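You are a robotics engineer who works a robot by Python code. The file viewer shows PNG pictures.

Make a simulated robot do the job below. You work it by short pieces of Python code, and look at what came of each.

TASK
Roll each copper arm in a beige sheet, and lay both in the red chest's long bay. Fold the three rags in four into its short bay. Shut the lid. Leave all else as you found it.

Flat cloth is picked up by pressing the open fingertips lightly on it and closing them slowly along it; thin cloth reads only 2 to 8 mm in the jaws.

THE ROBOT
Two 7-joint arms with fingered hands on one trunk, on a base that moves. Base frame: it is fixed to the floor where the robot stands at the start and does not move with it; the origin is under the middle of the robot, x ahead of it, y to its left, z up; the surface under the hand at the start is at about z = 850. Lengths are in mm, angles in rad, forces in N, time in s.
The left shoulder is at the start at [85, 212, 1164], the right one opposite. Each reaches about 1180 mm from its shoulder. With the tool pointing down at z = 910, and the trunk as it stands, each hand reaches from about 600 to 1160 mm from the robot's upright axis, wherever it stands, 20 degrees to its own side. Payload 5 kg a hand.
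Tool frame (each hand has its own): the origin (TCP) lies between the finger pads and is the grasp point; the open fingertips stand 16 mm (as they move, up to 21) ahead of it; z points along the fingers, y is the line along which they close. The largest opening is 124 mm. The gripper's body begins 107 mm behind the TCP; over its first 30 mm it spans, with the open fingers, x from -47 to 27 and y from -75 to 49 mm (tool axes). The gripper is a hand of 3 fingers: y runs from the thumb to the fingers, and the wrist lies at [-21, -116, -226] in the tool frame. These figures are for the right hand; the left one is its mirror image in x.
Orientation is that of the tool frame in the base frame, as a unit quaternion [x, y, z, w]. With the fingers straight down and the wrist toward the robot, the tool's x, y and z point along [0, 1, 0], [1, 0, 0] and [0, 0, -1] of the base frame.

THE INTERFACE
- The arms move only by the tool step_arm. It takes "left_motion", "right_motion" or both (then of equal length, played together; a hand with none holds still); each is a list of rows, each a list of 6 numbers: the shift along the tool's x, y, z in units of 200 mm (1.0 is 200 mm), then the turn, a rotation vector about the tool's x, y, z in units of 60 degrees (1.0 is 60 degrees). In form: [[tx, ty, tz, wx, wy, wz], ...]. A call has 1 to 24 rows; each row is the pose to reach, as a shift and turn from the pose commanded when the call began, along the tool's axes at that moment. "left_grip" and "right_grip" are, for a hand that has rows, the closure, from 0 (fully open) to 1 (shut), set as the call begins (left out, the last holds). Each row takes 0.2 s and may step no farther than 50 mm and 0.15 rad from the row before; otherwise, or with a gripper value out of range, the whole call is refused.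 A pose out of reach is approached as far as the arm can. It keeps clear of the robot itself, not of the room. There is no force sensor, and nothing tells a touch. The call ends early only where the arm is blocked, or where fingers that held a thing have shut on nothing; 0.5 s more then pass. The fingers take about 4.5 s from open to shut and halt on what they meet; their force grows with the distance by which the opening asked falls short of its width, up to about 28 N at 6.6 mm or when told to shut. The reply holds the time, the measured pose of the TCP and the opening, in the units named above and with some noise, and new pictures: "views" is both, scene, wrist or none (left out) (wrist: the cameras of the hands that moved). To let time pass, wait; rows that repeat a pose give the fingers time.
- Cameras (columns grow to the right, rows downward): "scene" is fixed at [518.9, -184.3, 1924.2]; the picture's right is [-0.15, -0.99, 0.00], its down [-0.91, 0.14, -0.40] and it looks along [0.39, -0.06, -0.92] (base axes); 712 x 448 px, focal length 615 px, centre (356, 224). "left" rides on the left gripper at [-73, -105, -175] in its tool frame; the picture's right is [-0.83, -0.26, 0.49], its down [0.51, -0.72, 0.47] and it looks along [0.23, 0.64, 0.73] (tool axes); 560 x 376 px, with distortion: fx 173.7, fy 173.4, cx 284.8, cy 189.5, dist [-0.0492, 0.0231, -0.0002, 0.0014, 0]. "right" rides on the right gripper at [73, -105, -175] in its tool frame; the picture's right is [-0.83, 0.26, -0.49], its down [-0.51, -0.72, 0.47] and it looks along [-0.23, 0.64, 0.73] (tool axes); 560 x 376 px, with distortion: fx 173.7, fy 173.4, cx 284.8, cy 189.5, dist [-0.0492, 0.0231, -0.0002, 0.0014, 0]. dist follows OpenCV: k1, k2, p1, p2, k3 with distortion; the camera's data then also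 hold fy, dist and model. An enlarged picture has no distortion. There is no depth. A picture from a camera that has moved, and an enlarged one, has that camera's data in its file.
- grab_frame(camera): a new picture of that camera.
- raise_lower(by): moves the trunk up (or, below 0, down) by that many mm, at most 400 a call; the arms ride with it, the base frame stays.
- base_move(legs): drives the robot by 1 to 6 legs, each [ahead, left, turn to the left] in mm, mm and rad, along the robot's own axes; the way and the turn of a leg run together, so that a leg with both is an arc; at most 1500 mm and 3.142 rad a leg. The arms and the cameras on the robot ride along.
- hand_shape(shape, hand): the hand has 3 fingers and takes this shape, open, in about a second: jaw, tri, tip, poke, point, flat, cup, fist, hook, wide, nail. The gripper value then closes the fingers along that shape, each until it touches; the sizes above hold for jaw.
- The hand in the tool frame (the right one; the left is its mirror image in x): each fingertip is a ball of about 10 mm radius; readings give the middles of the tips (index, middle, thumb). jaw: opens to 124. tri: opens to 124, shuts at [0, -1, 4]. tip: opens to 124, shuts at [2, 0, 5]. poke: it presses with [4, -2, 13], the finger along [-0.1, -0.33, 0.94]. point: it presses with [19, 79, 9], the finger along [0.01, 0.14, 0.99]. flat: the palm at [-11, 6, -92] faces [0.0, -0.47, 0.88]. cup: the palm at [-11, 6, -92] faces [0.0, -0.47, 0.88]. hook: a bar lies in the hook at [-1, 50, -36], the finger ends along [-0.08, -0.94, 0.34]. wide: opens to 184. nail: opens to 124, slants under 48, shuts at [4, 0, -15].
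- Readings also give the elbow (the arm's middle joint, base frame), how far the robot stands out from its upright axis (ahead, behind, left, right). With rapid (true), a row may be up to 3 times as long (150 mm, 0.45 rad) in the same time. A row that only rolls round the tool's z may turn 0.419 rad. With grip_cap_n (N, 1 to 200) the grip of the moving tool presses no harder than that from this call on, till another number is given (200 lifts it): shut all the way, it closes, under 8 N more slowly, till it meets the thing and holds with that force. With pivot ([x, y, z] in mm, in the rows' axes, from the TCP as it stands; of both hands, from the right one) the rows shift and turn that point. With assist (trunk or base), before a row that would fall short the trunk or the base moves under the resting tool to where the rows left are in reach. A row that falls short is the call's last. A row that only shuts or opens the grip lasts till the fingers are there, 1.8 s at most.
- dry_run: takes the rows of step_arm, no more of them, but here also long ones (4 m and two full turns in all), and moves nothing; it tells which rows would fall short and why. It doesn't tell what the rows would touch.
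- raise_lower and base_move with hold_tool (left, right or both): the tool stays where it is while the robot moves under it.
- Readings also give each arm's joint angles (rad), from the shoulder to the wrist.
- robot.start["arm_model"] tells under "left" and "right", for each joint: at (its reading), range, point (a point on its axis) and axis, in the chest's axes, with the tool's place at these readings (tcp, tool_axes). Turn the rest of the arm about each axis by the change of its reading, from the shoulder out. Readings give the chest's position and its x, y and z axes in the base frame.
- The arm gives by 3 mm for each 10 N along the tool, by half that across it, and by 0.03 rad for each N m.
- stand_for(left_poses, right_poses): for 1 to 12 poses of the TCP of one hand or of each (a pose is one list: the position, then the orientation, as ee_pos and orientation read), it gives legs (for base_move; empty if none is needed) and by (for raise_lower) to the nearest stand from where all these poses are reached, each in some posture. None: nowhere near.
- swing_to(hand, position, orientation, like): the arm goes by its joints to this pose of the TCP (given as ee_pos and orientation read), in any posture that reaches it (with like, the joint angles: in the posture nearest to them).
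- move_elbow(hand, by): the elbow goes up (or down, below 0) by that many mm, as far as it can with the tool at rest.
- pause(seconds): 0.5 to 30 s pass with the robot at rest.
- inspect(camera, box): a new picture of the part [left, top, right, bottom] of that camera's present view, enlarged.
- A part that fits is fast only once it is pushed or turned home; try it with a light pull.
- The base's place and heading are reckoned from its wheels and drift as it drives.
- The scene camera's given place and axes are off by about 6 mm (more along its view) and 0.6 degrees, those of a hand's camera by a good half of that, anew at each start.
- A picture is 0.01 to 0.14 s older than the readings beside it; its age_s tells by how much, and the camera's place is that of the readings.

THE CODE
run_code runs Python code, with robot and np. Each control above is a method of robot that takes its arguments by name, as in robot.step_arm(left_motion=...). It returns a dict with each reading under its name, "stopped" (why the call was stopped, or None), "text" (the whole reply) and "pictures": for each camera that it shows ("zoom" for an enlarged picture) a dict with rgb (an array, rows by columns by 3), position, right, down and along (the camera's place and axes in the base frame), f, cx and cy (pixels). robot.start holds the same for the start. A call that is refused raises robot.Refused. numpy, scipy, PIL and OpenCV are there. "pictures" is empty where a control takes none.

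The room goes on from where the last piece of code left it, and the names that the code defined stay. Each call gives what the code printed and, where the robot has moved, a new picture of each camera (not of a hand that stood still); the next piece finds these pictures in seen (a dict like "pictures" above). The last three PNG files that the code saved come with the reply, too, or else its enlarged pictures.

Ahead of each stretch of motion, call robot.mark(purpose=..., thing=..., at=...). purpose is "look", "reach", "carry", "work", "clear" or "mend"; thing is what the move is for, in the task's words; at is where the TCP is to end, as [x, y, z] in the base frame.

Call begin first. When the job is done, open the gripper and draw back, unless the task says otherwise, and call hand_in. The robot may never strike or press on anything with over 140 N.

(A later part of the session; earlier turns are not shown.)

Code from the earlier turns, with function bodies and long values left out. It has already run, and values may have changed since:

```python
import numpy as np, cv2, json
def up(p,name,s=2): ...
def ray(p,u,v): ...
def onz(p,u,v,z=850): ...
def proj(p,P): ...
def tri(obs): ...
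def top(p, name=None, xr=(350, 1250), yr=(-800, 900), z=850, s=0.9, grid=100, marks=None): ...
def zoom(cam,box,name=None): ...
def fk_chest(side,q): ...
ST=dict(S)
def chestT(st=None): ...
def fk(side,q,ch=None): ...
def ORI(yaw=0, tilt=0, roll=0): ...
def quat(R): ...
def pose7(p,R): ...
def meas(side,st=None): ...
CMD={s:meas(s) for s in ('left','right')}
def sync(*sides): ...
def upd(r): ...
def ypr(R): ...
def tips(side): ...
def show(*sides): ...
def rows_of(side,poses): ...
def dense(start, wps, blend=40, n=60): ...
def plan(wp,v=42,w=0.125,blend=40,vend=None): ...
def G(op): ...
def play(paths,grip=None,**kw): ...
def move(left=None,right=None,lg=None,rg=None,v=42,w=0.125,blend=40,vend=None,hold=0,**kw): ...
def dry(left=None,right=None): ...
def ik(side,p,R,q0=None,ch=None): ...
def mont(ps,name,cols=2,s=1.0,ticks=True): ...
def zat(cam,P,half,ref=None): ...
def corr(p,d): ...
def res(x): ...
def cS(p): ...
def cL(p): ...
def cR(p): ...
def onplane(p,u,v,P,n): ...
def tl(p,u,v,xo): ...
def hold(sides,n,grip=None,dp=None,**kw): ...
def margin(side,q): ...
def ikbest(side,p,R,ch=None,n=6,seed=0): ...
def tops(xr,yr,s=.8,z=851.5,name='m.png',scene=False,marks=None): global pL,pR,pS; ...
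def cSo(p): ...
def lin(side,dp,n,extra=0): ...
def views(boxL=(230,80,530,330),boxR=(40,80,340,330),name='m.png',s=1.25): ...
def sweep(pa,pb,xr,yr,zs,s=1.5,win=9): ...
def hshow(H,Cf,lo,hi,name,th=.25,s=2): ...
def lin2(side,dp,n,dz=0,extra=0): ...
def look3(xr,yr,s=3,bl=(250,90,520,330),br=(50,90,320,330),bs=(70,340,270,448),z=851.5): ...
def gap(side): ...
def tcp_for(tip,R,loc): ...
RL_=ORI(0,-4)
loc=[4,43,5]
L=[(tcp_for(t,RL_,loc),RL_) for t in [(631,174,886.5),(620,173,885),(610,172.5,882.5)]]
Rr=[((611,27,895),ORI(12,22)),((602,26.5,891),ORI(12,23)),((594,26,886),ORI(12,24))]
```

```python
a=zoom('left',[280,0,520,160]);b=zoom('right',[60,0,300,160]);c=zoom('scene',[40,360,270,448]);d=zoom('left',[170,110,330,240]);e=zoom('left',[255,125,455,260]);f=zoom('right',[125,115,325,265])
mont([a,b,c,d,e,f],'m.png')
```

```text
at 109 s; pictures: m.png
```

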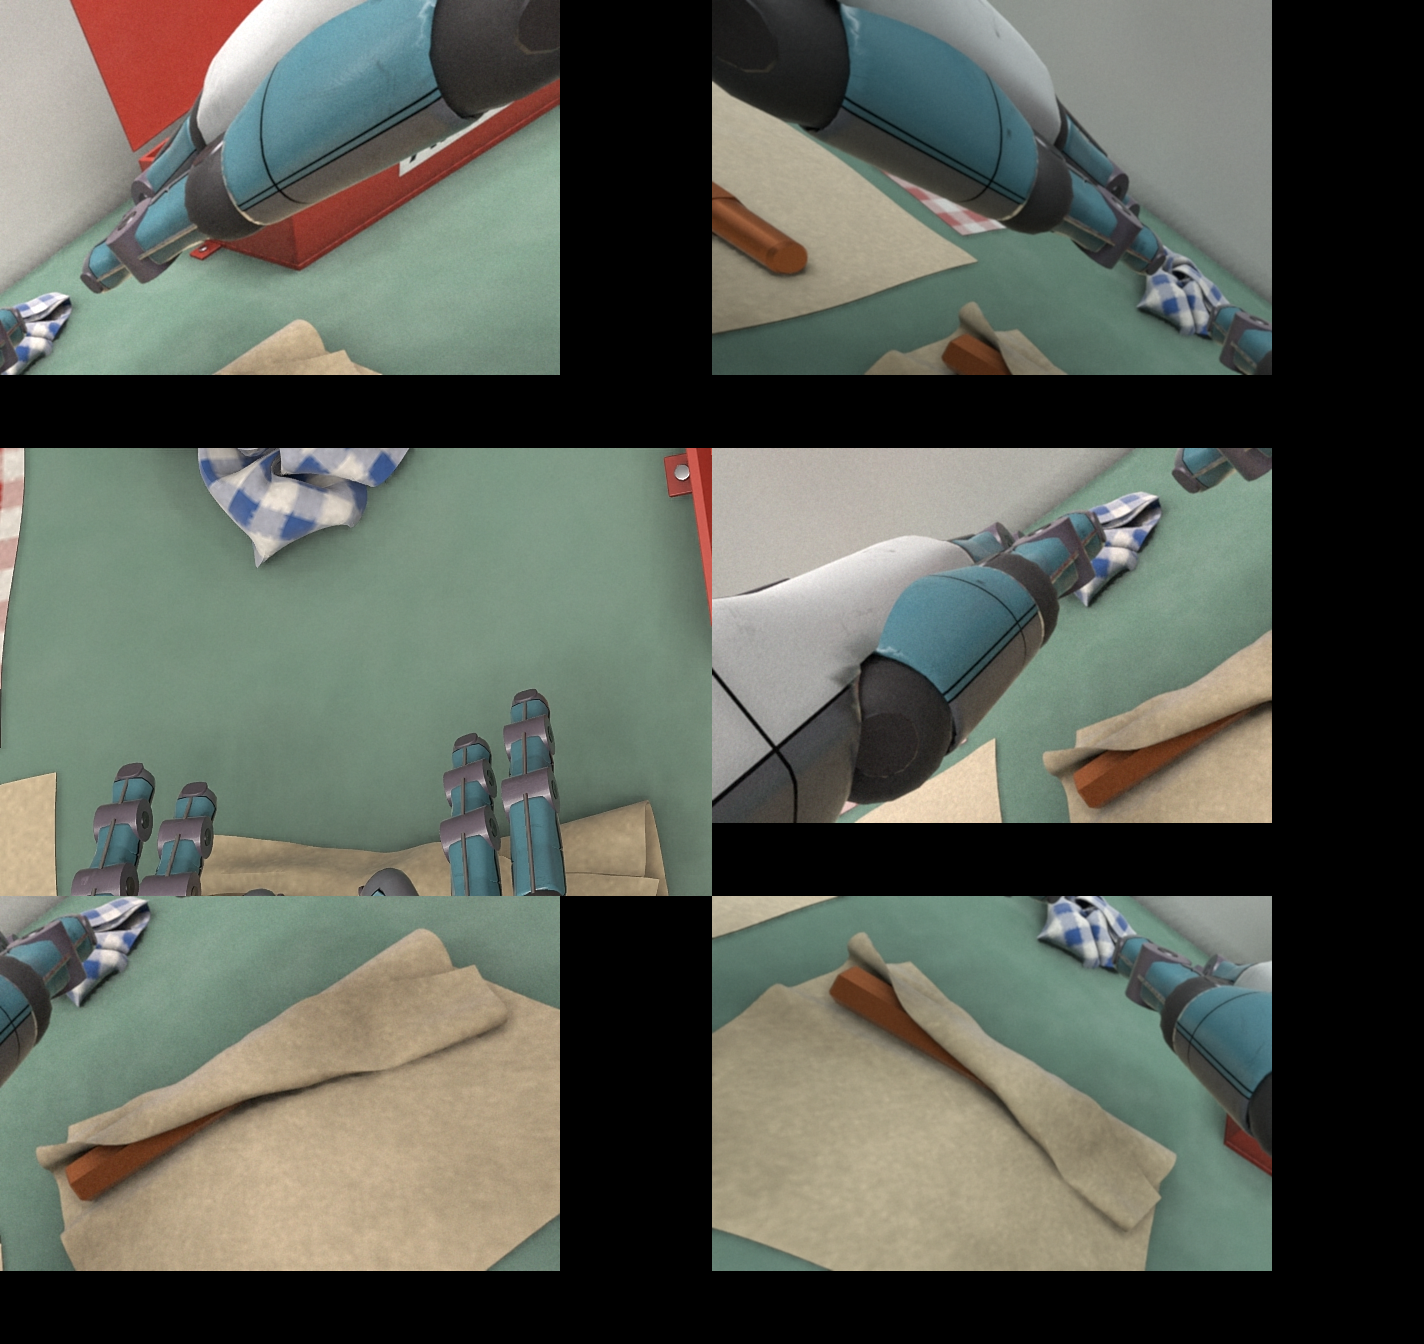

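```python
pL_,RL0=meas('left')
for n,(ob,rad) in dict(base=([(cL(d),178,292),(cR(b),62,45)],(62,85)),mcp=([(cL(d),305,152),(cR(b),335,192)],(42,45)),tip=([(cL(d),372,85),(cR(b),435,252)],(18,22))).items():
    X,e_=tri(ob); print(n,(RL0.T@(X-pL_)).round(),e_,[round(np.linalg.norm(X-o[0]['position'])*r_/o[0]['f'],1) for o,r_ in zip(ob,rad)])
# lower outline of the thumb's thick link
for (u,v) in [(120,128),(200,180),(300,222)]:
    X=onplane(cR(b),u,v,pL_+RL0@np.array([-25,0,0]),RL0[:,0]); print((RL0.T@(X-pL_)).round())
ts=[top(p,None,xr=(440,700),yr=(-60,290),s=2.5,z=864,grid=20) for p in (cL(e),cR(f))];mont(ts,'m.png',cols=1)
```

```text
base [  -3.  -30. -107.] [0.9, 0.9] [np.float64(15.7), np.float64(34.6)]
mcp [-28.  31. -75.] [1.4, 1.4] [np.float64(15.0), np.float64(22.5)]
tip [-56.  78. -50.] [1.1, 1.1] [np.float64(8.2), np.float64(13.1)]
[ -25.  -37. -105.]
[-25. -20. -90.]
[-25.  19. -65.]
at 109 s; pictures: m.png
```

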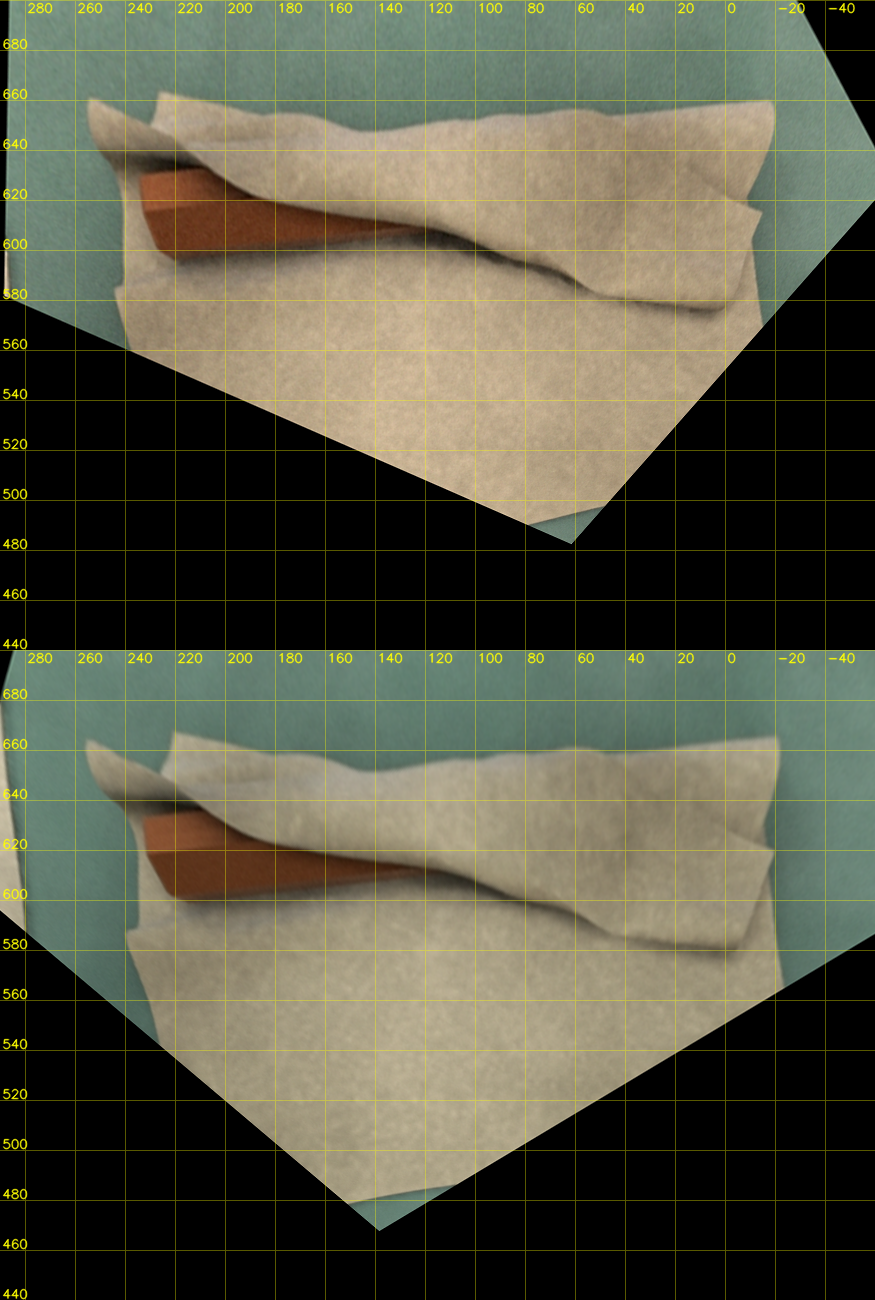

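```python
FT={s:np.array(ST[s+'_fingertips'][1]) for s in ('left','right')}
PIT=np.radians(16)
def flatpose(side,c,ax,l,rr,yin=8,tilt=22,roll=8):
    # c: point on the roll's axis under the middle finger; ax: yaw of the rolling direction; l: distance of contact from the tip
    sg=1 if side=='right' else -1
    R=ORI(ax+sg*yin,tilt,sg*roll); a=np.radians(ax); f=np.array([np.cos(a),np.sin(a),0])
    n=f*np.sin(PIT)+[0,0,np.cos(PIT)]; t=f*np.cos(PIT)-[0,0,np.sin(PIT)]
    side_=np.array([-f[1],f[0],0])*sg*np.tan(np.radians(yin))*70
    tip=np.array(c,float)+n*rr+t*l+side_
    return tip-R@FT[side],R
sync()
cLft=np.array([617.5,200,863.5]); cRgt=np.array([636.5,21,866.])
A=flatpose('left',cLft,6,75,22); B=flatpose('right',cRgt,6,66,22)
print(A[0],B[0])
def upz(P,dz): return (P[0]+[0,0,dz],P[1])
dry(left=[upz(A,20),A,flatpose('left',cLft+[-150,-18,3],10,3,24)],right=[upz(B,20),B,flatpose('right',cRgt+[-125,-15,3],10,3,24)]);
```

```text
[582.551 176.787 797.113] [592.723  35.808 806.815]
every row is in reach
left fingertips at the last pose, as now bent (base frame): [[465.0, 142.0, 896.0], [479.0, 173.0, 890.0], [411.0, 106.0, 908.0]]
right fingertips at the last pose, as now bent (base frame): [[498.0, 42.0, 896.0], [519.0, 18.0, 891.0], [431.0, 64.0, 913.0]]
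at 109 s; pictures: scene
```

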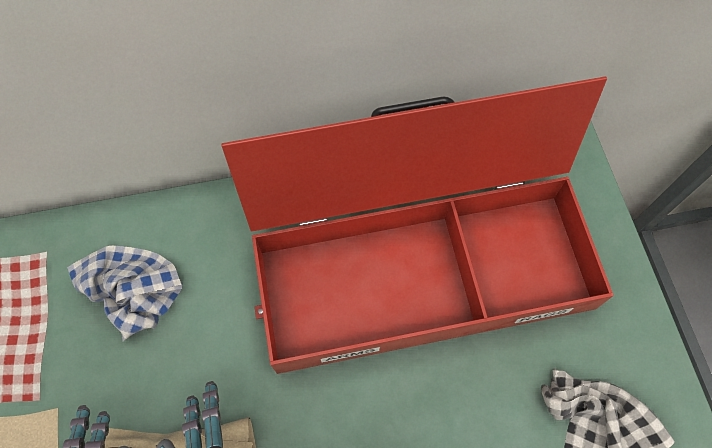

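```python
robot.mark(purpose='reach',thing='the first roll',at=[588,106,802])
r=move(left=[upz(A,40),upz(A,7)],right=[upz(B,40),upz(B,7)],v=25,w=.08,blend=10)
show(); print(ST['left_fingertips'],ST['right_fingertips'],ST['left_elbow'],ST['right_elbow'])
r=move(left=[upz(A,1)],right=[upz(B,1)],v=4)
show(); print(ST['left_fingertips'],ST['right_fingertips'])
views((200,60,500,300),(70,60,370,300));
```

```text
left pos [582.3 176.4 804. ] ytr [-2.  21.8 -8. ] err [-0.3 -0.4 -0.1] open 119.1 tips [[680.8, 167.5, 877.4], [695.8, 197.9, 872.6], [623.6, 134.5, 890.3]]
right pos [593.   34.9 813.5] ytr [13.8 21.9  7.7] err [ 0.3 -0.9 -0.3] open 0.0 tips [[688.2, 64.6, 886.8], [707.9, 37.4, 882.7], [626.1, 83.5, 899.5]]
[[-15.7, 118.4, -30.1], [15.6, 131.2, -24.5], [-52.0, 69.3, -58.3]] [[15.8, 119.2, -29.5], [-15.5, 130.9, -24.9], [50.5, 70.4, -57.8]] [359.1, 640.9, 1121.8] [252.9, -295.0, 1308.2]
left pos [582.1 176.6 799.1] ytr [-2.1 22.1 -8. ] err [-0.5 -0.2  1. ] open 119.1 tips [[680.3, 167.6, 873.0], [695.3, 198.0, 868.2], [623.6, 136.2, 886.1]]
right pos [593.2  35.3 808. ] ytr [13.8 21.9  7.7] err [ 0.5 -0.5  0.2] open 0.0 tips [[688.4, 65.0, 881.3], [708.1, 37.8, 877.2], [626.3, 83.9, 894.0]]
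[[-15.7, 118.4, -30.1], [15.6, 131.2, -24.5], [-50.7, 70.1, -58.7]] [[15.8, 119.2, -29.5], [-15.5, 130.9, -24.9], [50.5, 70.4, -57.8]]
at 112 s; pictures: scene, right, left, m.png
```

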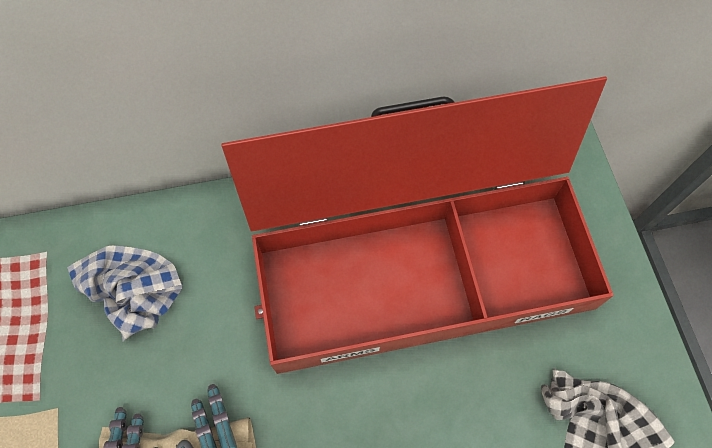

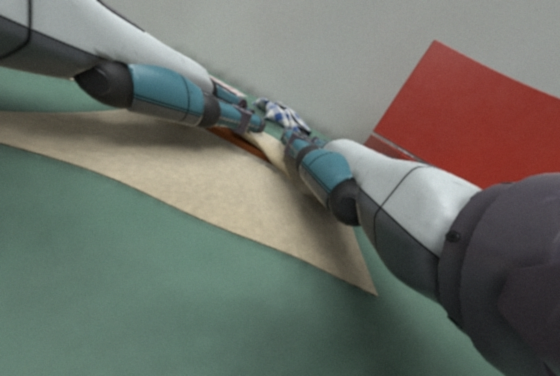

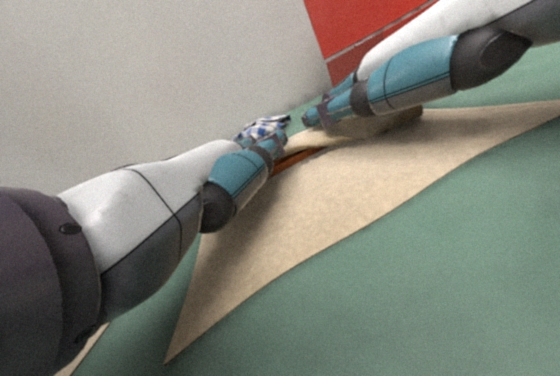

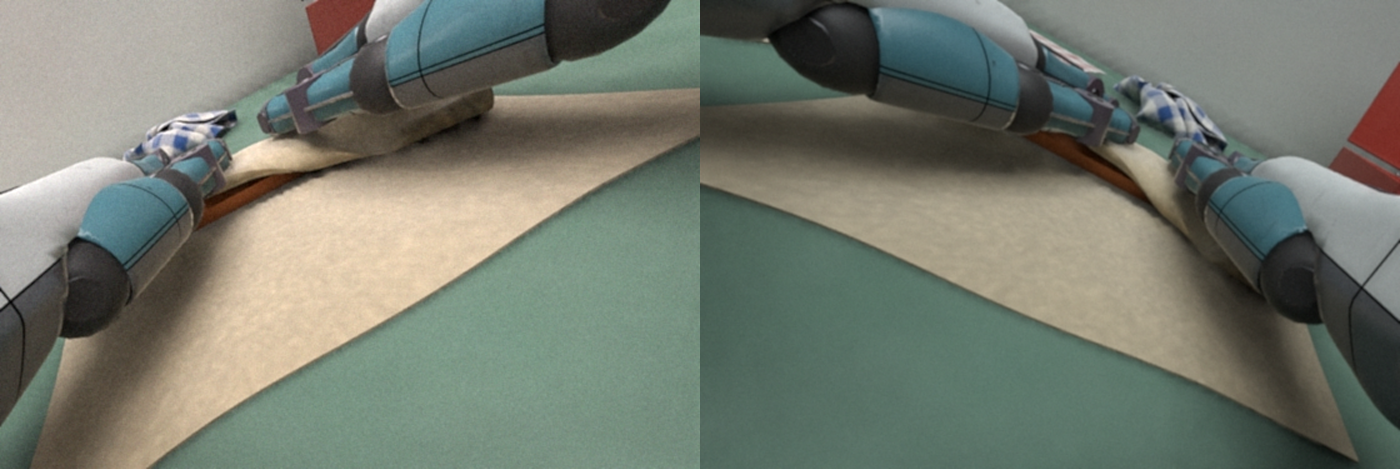

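```python
FT={'left':np.array([15.6,131,-24.7]),'right':np.array([-15.6,131,-24.7])}
A=flatpose('left',cLft,6,75,22.5); B=flatpose('right',cRgt,6,66,22.5)
r=move(left=[A],right=[B],v=4)
show(); print(ST['left_fingertips'],ST['right_fingertips'])
def stroke(cl,cr,l0l,l0r,sl,sr,ax0,ax1,rr0,rr1,dz,n,u0=0,u1=1):
    out={'left':[],'right':[]}
    for u in np.linspace(u0,u1,n+1)[1:]:
        ax=ax0+(ax1-ax0)*u; am=np.radians((ax0+ax)/2); f=np.array([np.cos(am),np.sin(am),0]); rr=rr0+(rr1-rr0)*u
        out['left'].append(flatpose('left',cl-f*sl*u+[0,0,dz*u],ax,l0l-sl*u,rr))
        out['right'].append(flatpose('right',cr-f*sr*u+[0,0,dz*u],ax,l0r-sr*u,rr))
    return out
robot.mark(purpose='work',thing='the first copper arm in its beige sheet',at=[455,92,825])
r=play(stroke(cLft,cRgt,75,66,72,61,6,9,22.5,23.5,1.0,8,0,.5))
show(); print(ST['left_fingertips'],ST['right_fingertips'])
views((200,60,500,300),(70,60,370,300));
```

```text
left pos [582.4 177.1 798.1] ytr [-2.2 22.4 -8.3] err [-1.   0.2  2.7] open 119.1 tips [[680.1, 168.5, 872.5], [695.3, 198.8, 867.7], [621.7, 135.7, 885.3]]
right pos [589.9  35.  802.1] ytr [13.8 22.3  7.8] err [ 0.2 -0.6  1.8] open 0.0 tips [[684.8, 64.3, 876.1], [704.4, 37.1, 872.0], [621.7, 84.0, 889.8]]
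[[-15.7, 118.4, -30.1], [15.6, 131.2, -24.5], [-52.1, 68.4, -58.9]] [[15.8, 119.2, -29.5], [-15.5, 130.9, -24.9], [51.6, 70.3, -59.2]]
left pos [514.3 168.3 807.2] ytr [-0.6 22.2 -8.1] err [0.2 1.  0.9] open 0.0 tips [[613.2, 161.6, 883.1], [627.5, 192.2, 878.0], [555.4, 128.2, 893.0]]
right pos [530.4  26.2 810.5] ytr [15.3 22.3  7.8] err [ 0.3 -0.8  0.8] open 119.1 tips [[623.5, 58.5, 886.0], [644.7, 31.4, 880.5], [560.6, 75.7, 896.9]]
[[-16.3, 119.7, -31.4], [14.9, 132.4, -25.5], [-51.3, 68.4, -57.8]] [[16.7, 119.0, -31.0], [-15.5, 130.9, -24.9], [51.1, 69.5, -58.2]]
at 115 s; pictures: scene, right, left, m.png
```

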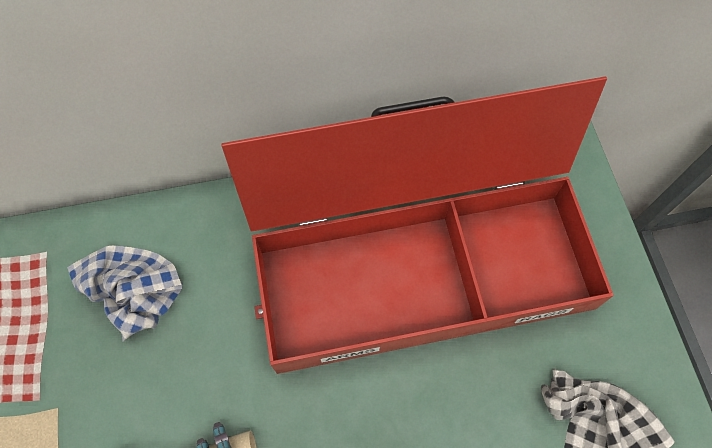

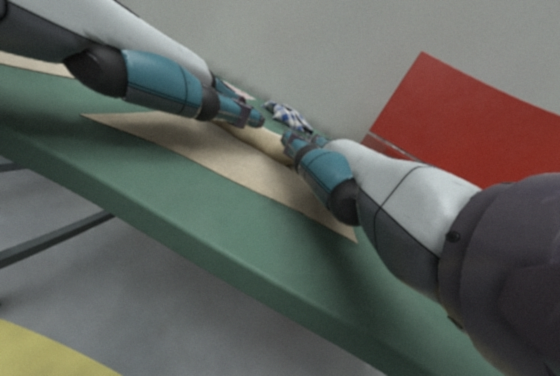

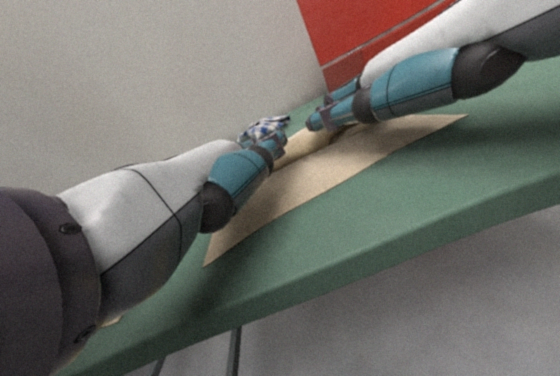

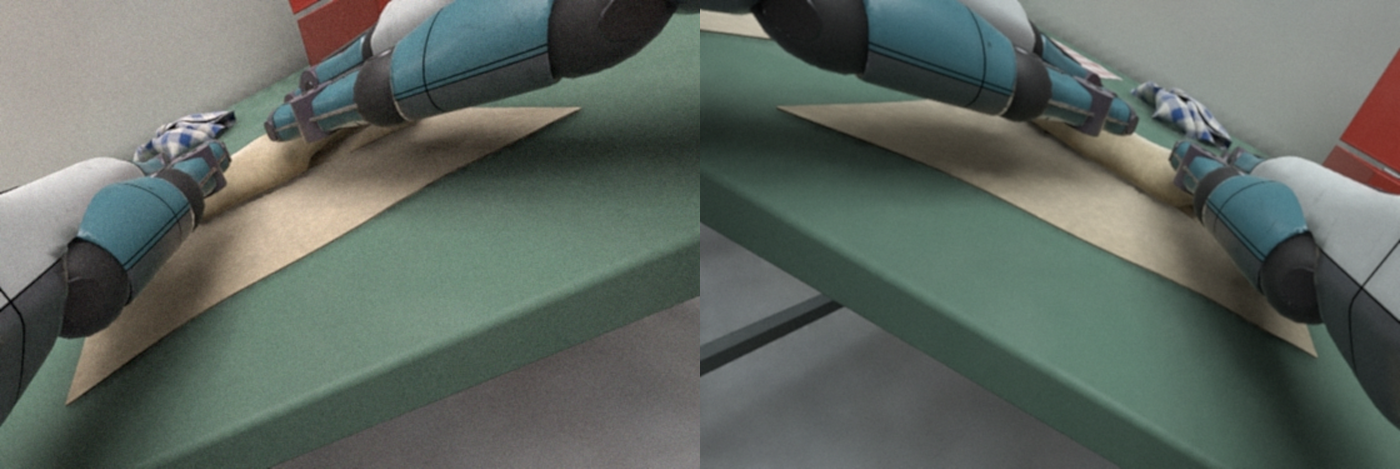

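```python
r=play(stroke(cLft,cRgt,75,66,72,61,6,9,22.5,23.5,1.0,8,.5,1))
show(); print(ST['left_fingertips'],ST['right_fingertips'])
# lift and swing forward, on the way to the second stroke
cL2=cLft-72*np.array([np.cos(np.radians(7.5)),np.sin(np.radians(7.5)),0])+[0,0,1]; cR2=cRgt-61*np.array([np.cos(np.radians(7.5)),np.sin(np.radians(7.5)),0])+[0,0,1]
A2=flatpose('left',cL2,9,72,23.5); B2=flatpose('right',cR2,9,62,23.5)
r=move(left=[upz(CMD['left'],18),upz(A2,45)],right=[upz(CMD['right'],18),upz(B2,45)],v=25,blend=10)
e=zoom('left',[200,120,520,330]);f=zoom('right',[50,110,370,320])
ts=[top(p,None,xr=(420,640),yr=(-70,290),s=2,z=864,grid=20) for p in (cL(e),cR(f))];mont(ts+[e,f],'m.png',cols=2); print(cL2,cR2)
```

```text
left pos [444.9 156.  817.4] ytr [ 0.9 22.1 -7.9] err [-0.3  1.1  0.2] open 0.0 tips [[542.5, 151.3, 888.2], [556.7, 182.8, 889.7], [487.2, 116.6, 902.9]]
right pos [470.9  15.6 819.6] ytr [17.2 22.3  8. ] err [ 0.  -0.5  0.5] open 119.1 tips [[563.6, 50.4, 893.9], [585.0, 24.3, 889.5], [499.5, 65.8, 906.1]]
[[-15.8, 116.4, -27.5], [15.0, 132.2, -27.4], [-51.3, 68.4, -57.8]] [[16.1, 119.1, -29.7], [-15.5, 130.9, -24.9], [51.1, 69.5, -58.2]]
[546.116 190.602 864.5  ] [576.022  13.038 867.   ]
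at 120 s; pictures: scene, right, left, m.png
```

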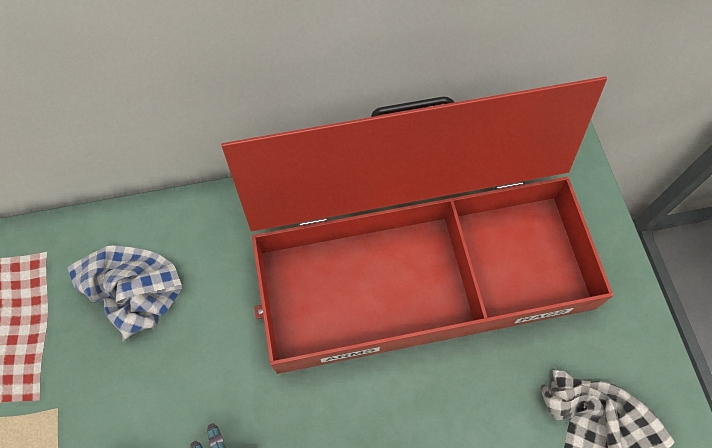

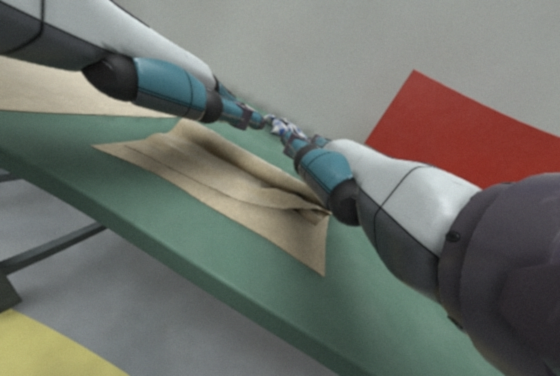

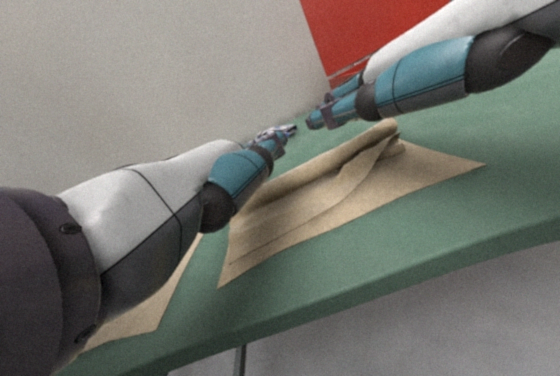

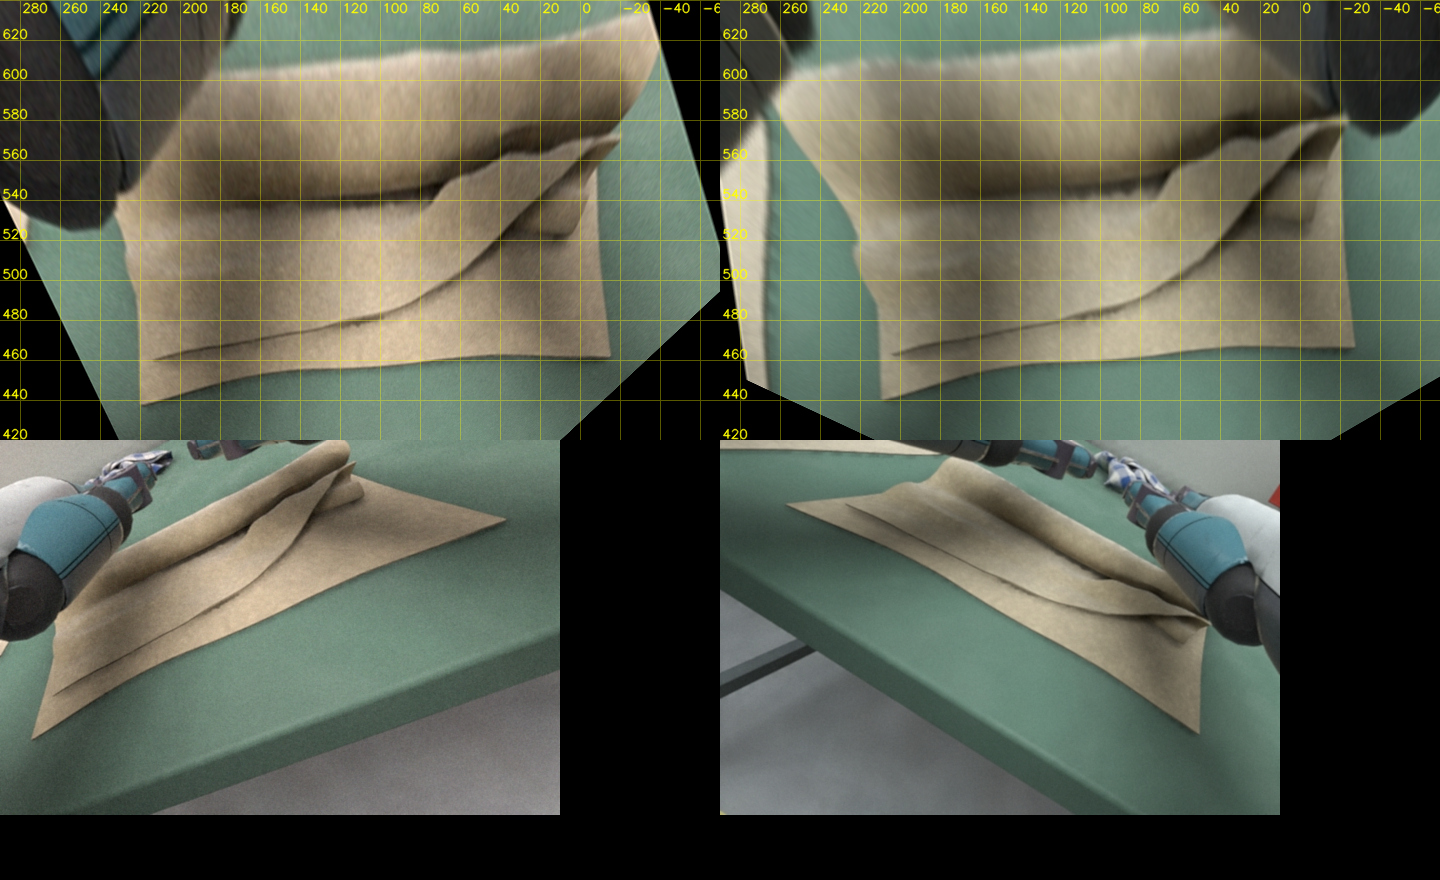

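```python
print(e['position'],f['position'])
e=zoom('left',[205,110,495,300]);f=zoom('right',[80,105,350,285])
ts=[top(p,None,xr=(430,620),yr=(-70,270),s=2.3,z=853,grid=20) for p in (cL(e),cR(f))]
g=zoom('left',[330,105,430,195]);h=zoom('right',[245,170,345,240])
mont(ts+[g,h],'m.png',cols=2)
```

```text
[348.5 107.8 975.1] [351.9  29.4 978. ]
at 120 s; pictures: m.png
```

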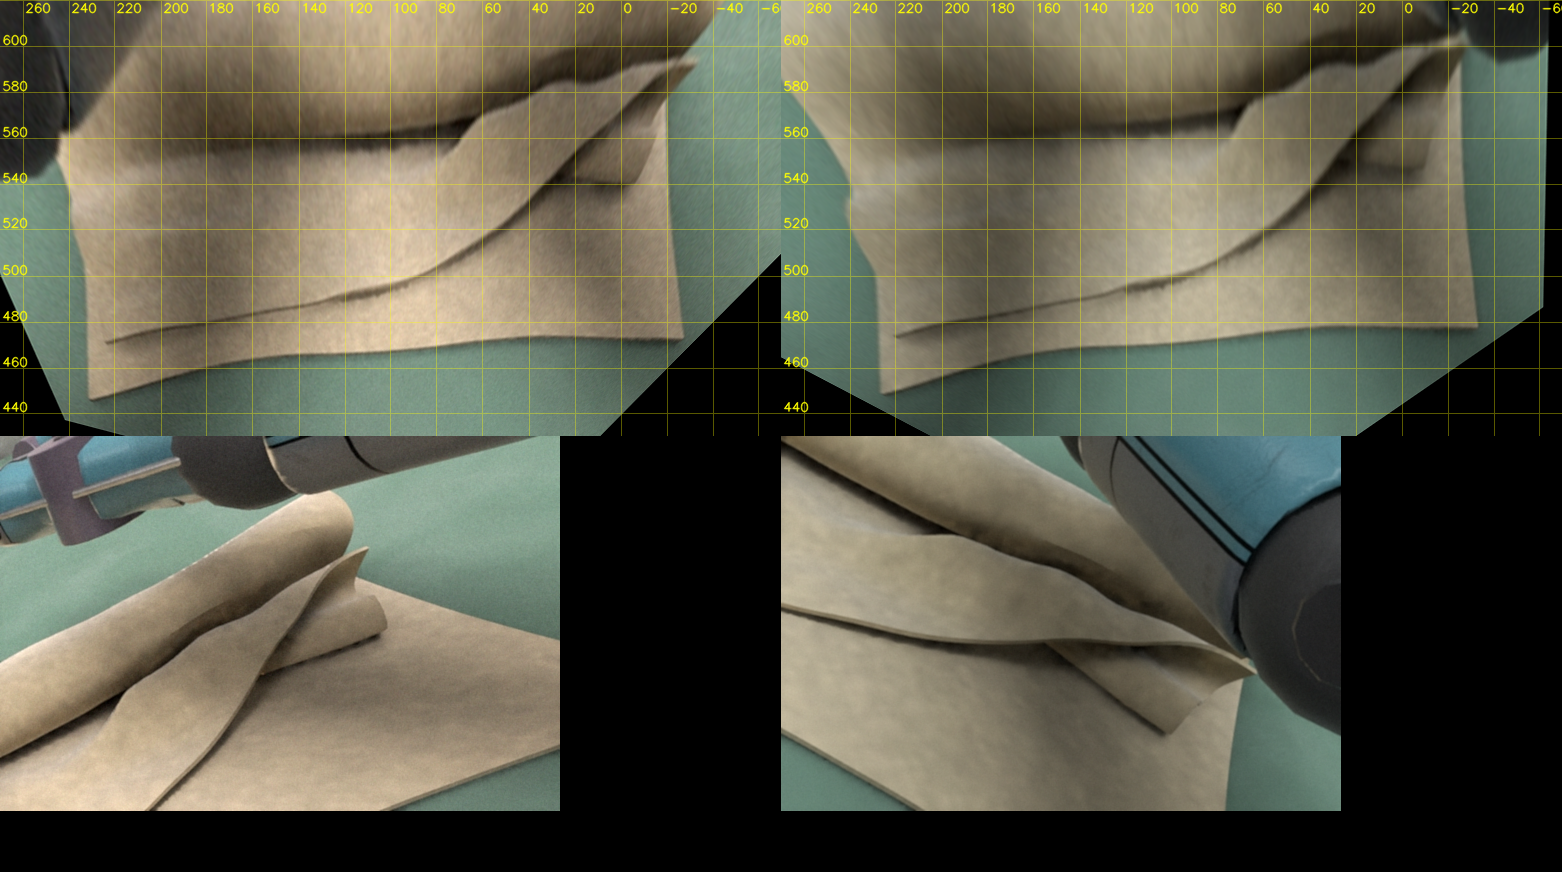

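```python
def fp(side,c,ax,l,rr,tilt=26,roll=8):
    global PIT
    PIT=np.radians(38-tilt); return flatpose(side,c,ax,l,rr,tilt=tilt,roll=roll)
cl=np.array([562.6,190,863.5]); cr=np.array([581,13,866.]); fdir=np.array([np.cos(np.radians(5)),np.sin(np.radians(5)),0])
robot.mark(purpose='mend',thing='the first roll',at=[560,100,805])
sync()
A=fp('left',cl,6,14,22.5);B=fp('right',cr,6,14,22.5)
r=move(left=[upz(A,14),A],right=[upz(B,14),B],v=14,blend=6); show()
pa={'left':[fp('left',cl+fdir*42*u,6-2*u,14+42*u,22.5) for u in np.linspace(0,1,11)[1:]],'right':[fp('right',cr+fdir*36*u,6-2*u,14+36*u,22.5) for u in np.linspace(0,1,11)[1:]]}
r=play(pa); show(); print(ST['left_fingertips'],ST['right_fingertips'])
r=move(left=[upz(CMD['left'],30),(np.array([575,185,915.]),ORI(-2,6))],right=[upz(CMD['right'],30),(np.array([590,25,915.]),ORI(12,6))],v=25,blend=12)
tops((420,700),(-70,300),s=2,z=853)
```

```text
left pos [474.  159.3 805.8] ytr [-2.2 26.5 -8.2] err [-0.1 -0.1 -0.1] open 0.0 tips [[566.1, 150.7, 883.9], [582.2, 182.4, 884.2], [507.9, 119.0, 894.5]]
right pos [488.1  25.4 808.2] ytr [13.9 25.8  7.9] err [ 0.   0.8 -0.2] open 119.1 tips [[578.0, 52.7, 889.4], [600.0, 26.1, 885.6], [514.8, 72.4, 897.1]]
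left pos [556.  169.  797.1] ytr [-4.1 26.1 -7.8] err [ 0.1  0.  -0.1] open 119.1 tips [[648.3, 157.0, 877.7], [664.9, 187.2, 873.5], [589.0, 126.8, 885.3]]
right pos [559.3  33.6 801. ] ytr [11.9 25.8  8.2] err [-0.2  0.2  0.1] open 119.1 tips [[649.8, 56.8, 880.3], [669.7, 30.2, 876.9], [587.0, 79.7, 890.4]]
[[-16.2, 118.3, -30.2], [15.4, 131.2, -23.9], [-51.3, 68.4, -57.8]] [[15.4, 117.9, -29.5], [-15.0, 130.9, -24.3], [51.8, 69.0, -58.6]]
at 126 s; pictures: scene, right, left, m.png
```

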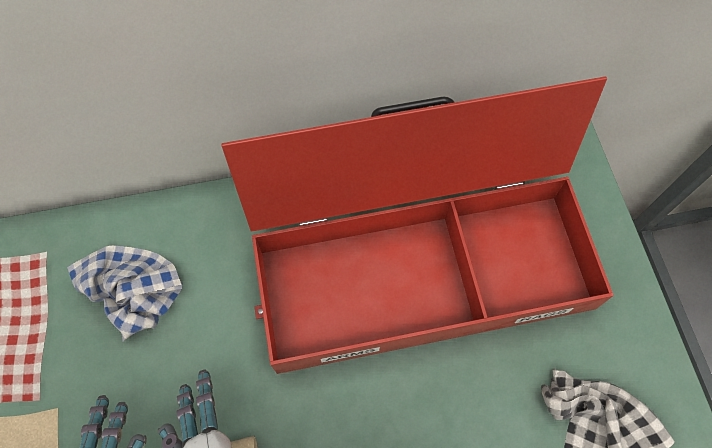

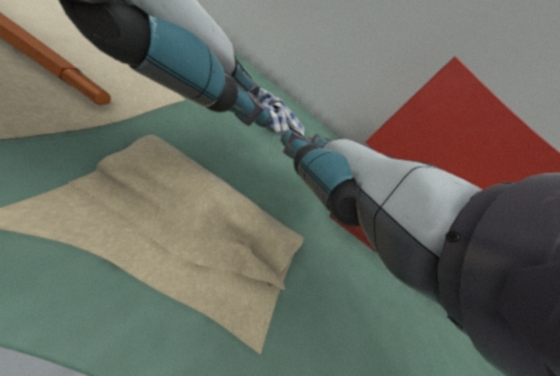

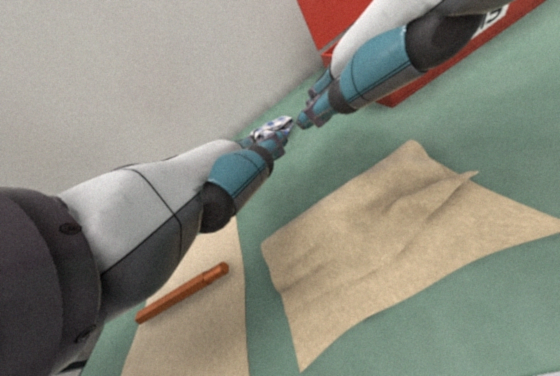

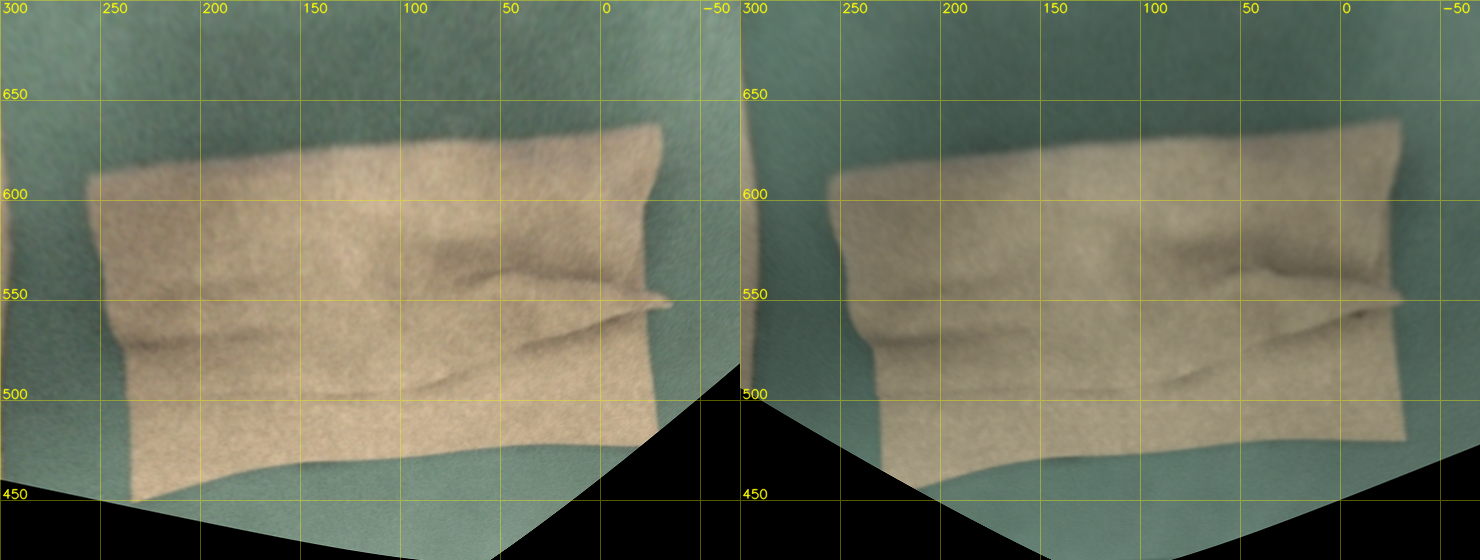

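```python
cl=np.array([589,192,863.5]); cr=np.array([605,14,866.]); fdir=np.array([np.cos(np.radians(4.5)),np.sin(np.radians(4.5)),0])
sync()
A=fp('left',cl,5,16,19.5);B=fp('right',cr,5,16,19.5)
r=move(left=[upz(A,20),A],right=[upz(B,20),B],v=25,blend=8); show(); print(ST['left_fingertips'],ST['right_fingertips'])
ez=[meas(s)[0][2]-CMD[s][0][2] for s in ('left','right')]
rl,rr_=[19.5-max(0,1.0-e_) for e_ in ez]
pa={'left':[fp('left',cl+fdir*39*u,5-1*u,16+39*u,rl) for u in np.linspace(0,1,10)[1:]],'right':[fp('right',cr+fdir*35*u,5-1*u,16+35*u,rr_) for u in np.linspace(0,1,10)[1:]]}
r=play(pa); show(); print(ST['left_fingertips'],ST['right_fingertips'])
r=move(left=[upz(CMD['left'],30),(np.array([612,195,925.]),ORI(-4,2))],right=[upz(CMD['right'],30),(np.array([630,25,925.]),ORI(14,2))],v=30,blend=12)
tops((420,720),(-70,300),s=2,z=853)
```

```text
left pos [501.8 163.3 802.7] ytr [-3.3 25.9 -7.6] err [0.5 0.3 0.1] open 119.1 tips [[594.6, 152.3, 882.9], [610.7, 182.7, 878.7], [535.7, 121.3, 890.6]]
right pos [513.   27.4 804.9] ytr [13.  26.   7.8] err [-0.6  0.1 -0.2] open 119.1 tips [[602.6, 52.8, 884.5], [623.0, 26.5, 881.4], [539.7, 73.3, 893.0]]
[[-16.2, 118.3, -30.2], [15.4, 131.2, -23.9], [-51.3, 68.4, -57.8]] [[15.4, 117.9, -29.5], [-15.0, 130.9, -24.3], [50.3, 68.7, -57.8]]
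left pos [576.7 169.4 797.2] ytr [-4.5 26.6 -8.1] err [-0.9 -0.9  3.6] open 119.1 tips [[668.4, 157.4, 878.6], [685.1, 187.5, 874.3], [609.0, 126.0, 887.7]]
right pos [581.6  34.3 799.9] ytr [12.3 26.5  8.1] err [-1.1  0.3  3.3] open 119.1 tips [[671.0, 58.0, 880.3], [691.0, 31.4, 877.1], [607.7, 81.7, 890.1]]
[[-16.2, 118.3, -30.2], [15.4, 131.2, -23.9], [-53.1, 69.4, -59.1]] [[15.4, 117.9, -29.5], [-15.0, 130.9, -24.3], [53.0, 69.1, -58.9]]
at 133 s; pictures: scene, right, left, m.png
```

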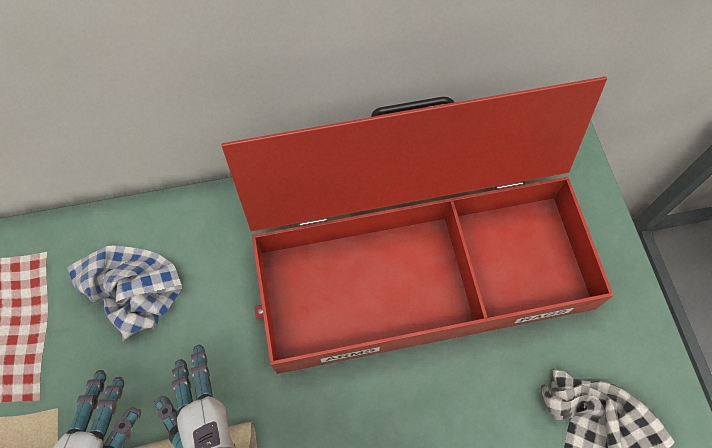

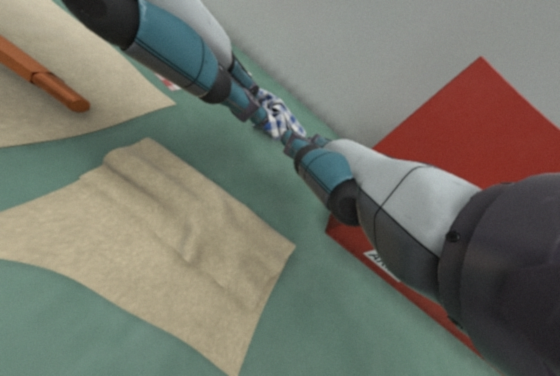

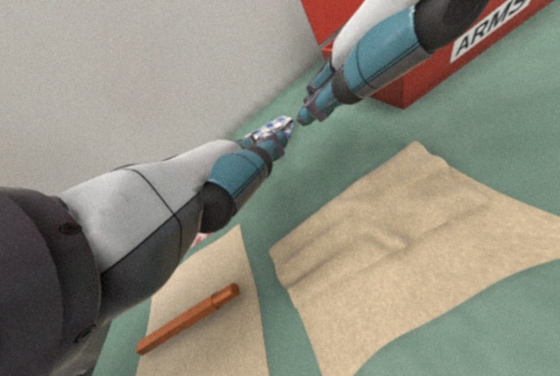

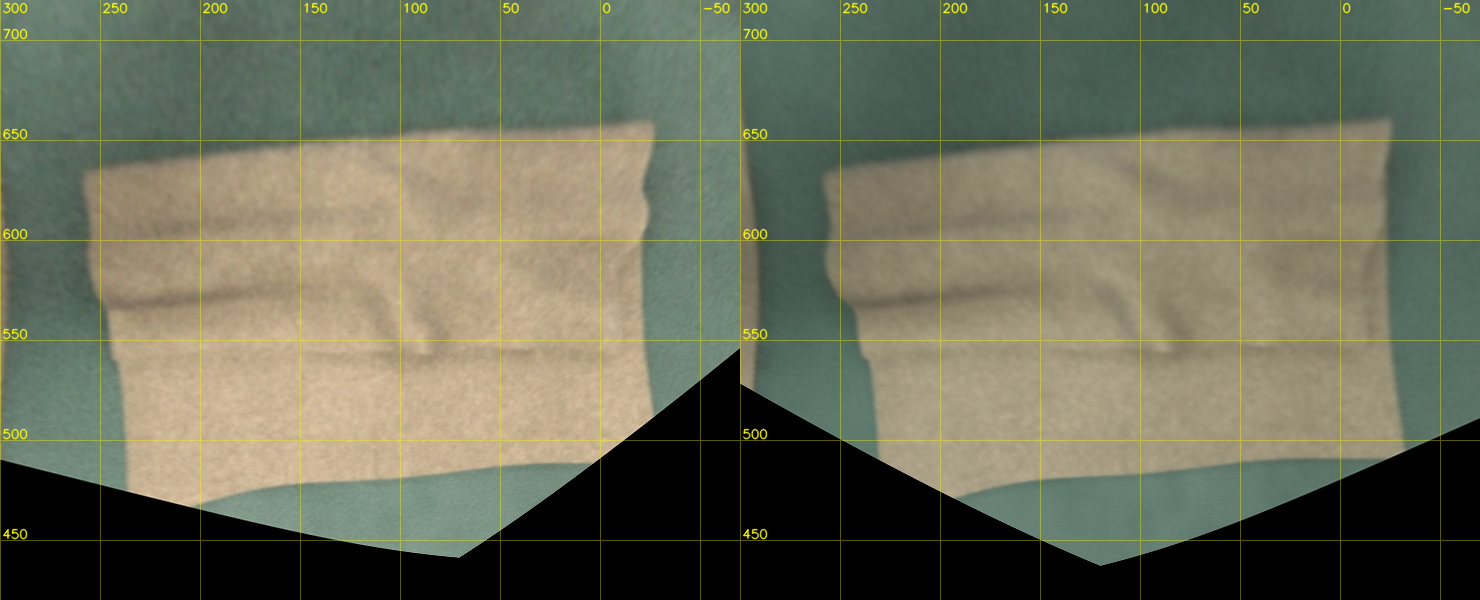

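```python
robot.mark(purpose='reach',thing='the first copper arm in its sheet',at=[616,115,870])
r=upd(robot.hand_shape(shape='jaw',hand='left')); r=upd(robot.hand_shape(shape='jaw',hand='right')); show()
sync()
r=move(left=[((609,195,905),ORI(-3,2))],right=[((624,36,908),ORI(13,2))],lg=G(62),rg=G(62),v=3,hold=3)
show()
a=zoom('left',[230,110,520,330]);b=zoom('right',[50,110,340,330]);c=zoom('scene',[150,380,290,448]); d=zoom('right',[100,110,220,210])
mont([a,b,c,d],'m.png')
```

```text
left pos [611.8 194.8 924.6] ytr [-4.1  2.  -0. ] err [-0.2 -0.2 -0.4] open 121.2 tips [[682.7, 180.4, 922.6], [685.0, 205.2, 922.1], [539.7, 199.3, 920.1]]
right pos [629.6  25.5 924.9] ytr [14.2  2.1 -0.1] err [-0.4  0.5 -0.1] open 119.9 tips [[698.7, 52.4, 924.5], [704.7, 28.6, 924.2], [563.6, 17.2, 917.8]]
left pos [609.4 194.8 905.5] ytr [-3.1  1.9 -0.1] err [ 0.4 -0.2  0.5] open 61.3 tips [[649.6, 184.6, 901.9], [650.8, 207.2, 901.4], [568.7, 197.7, 900.3]]
right pos [623.8  35.5 908.1] ytr [12.6  1.9 -0.1] err [-0.2 -0.5  0.1] open 62.1 tips [[662.8, 52.2, 904.7], [667.0, 29.6, 903.9], [583.0, 26.5, 903.6]]
at 137 s; pictures: scene, right, left, m.png
```

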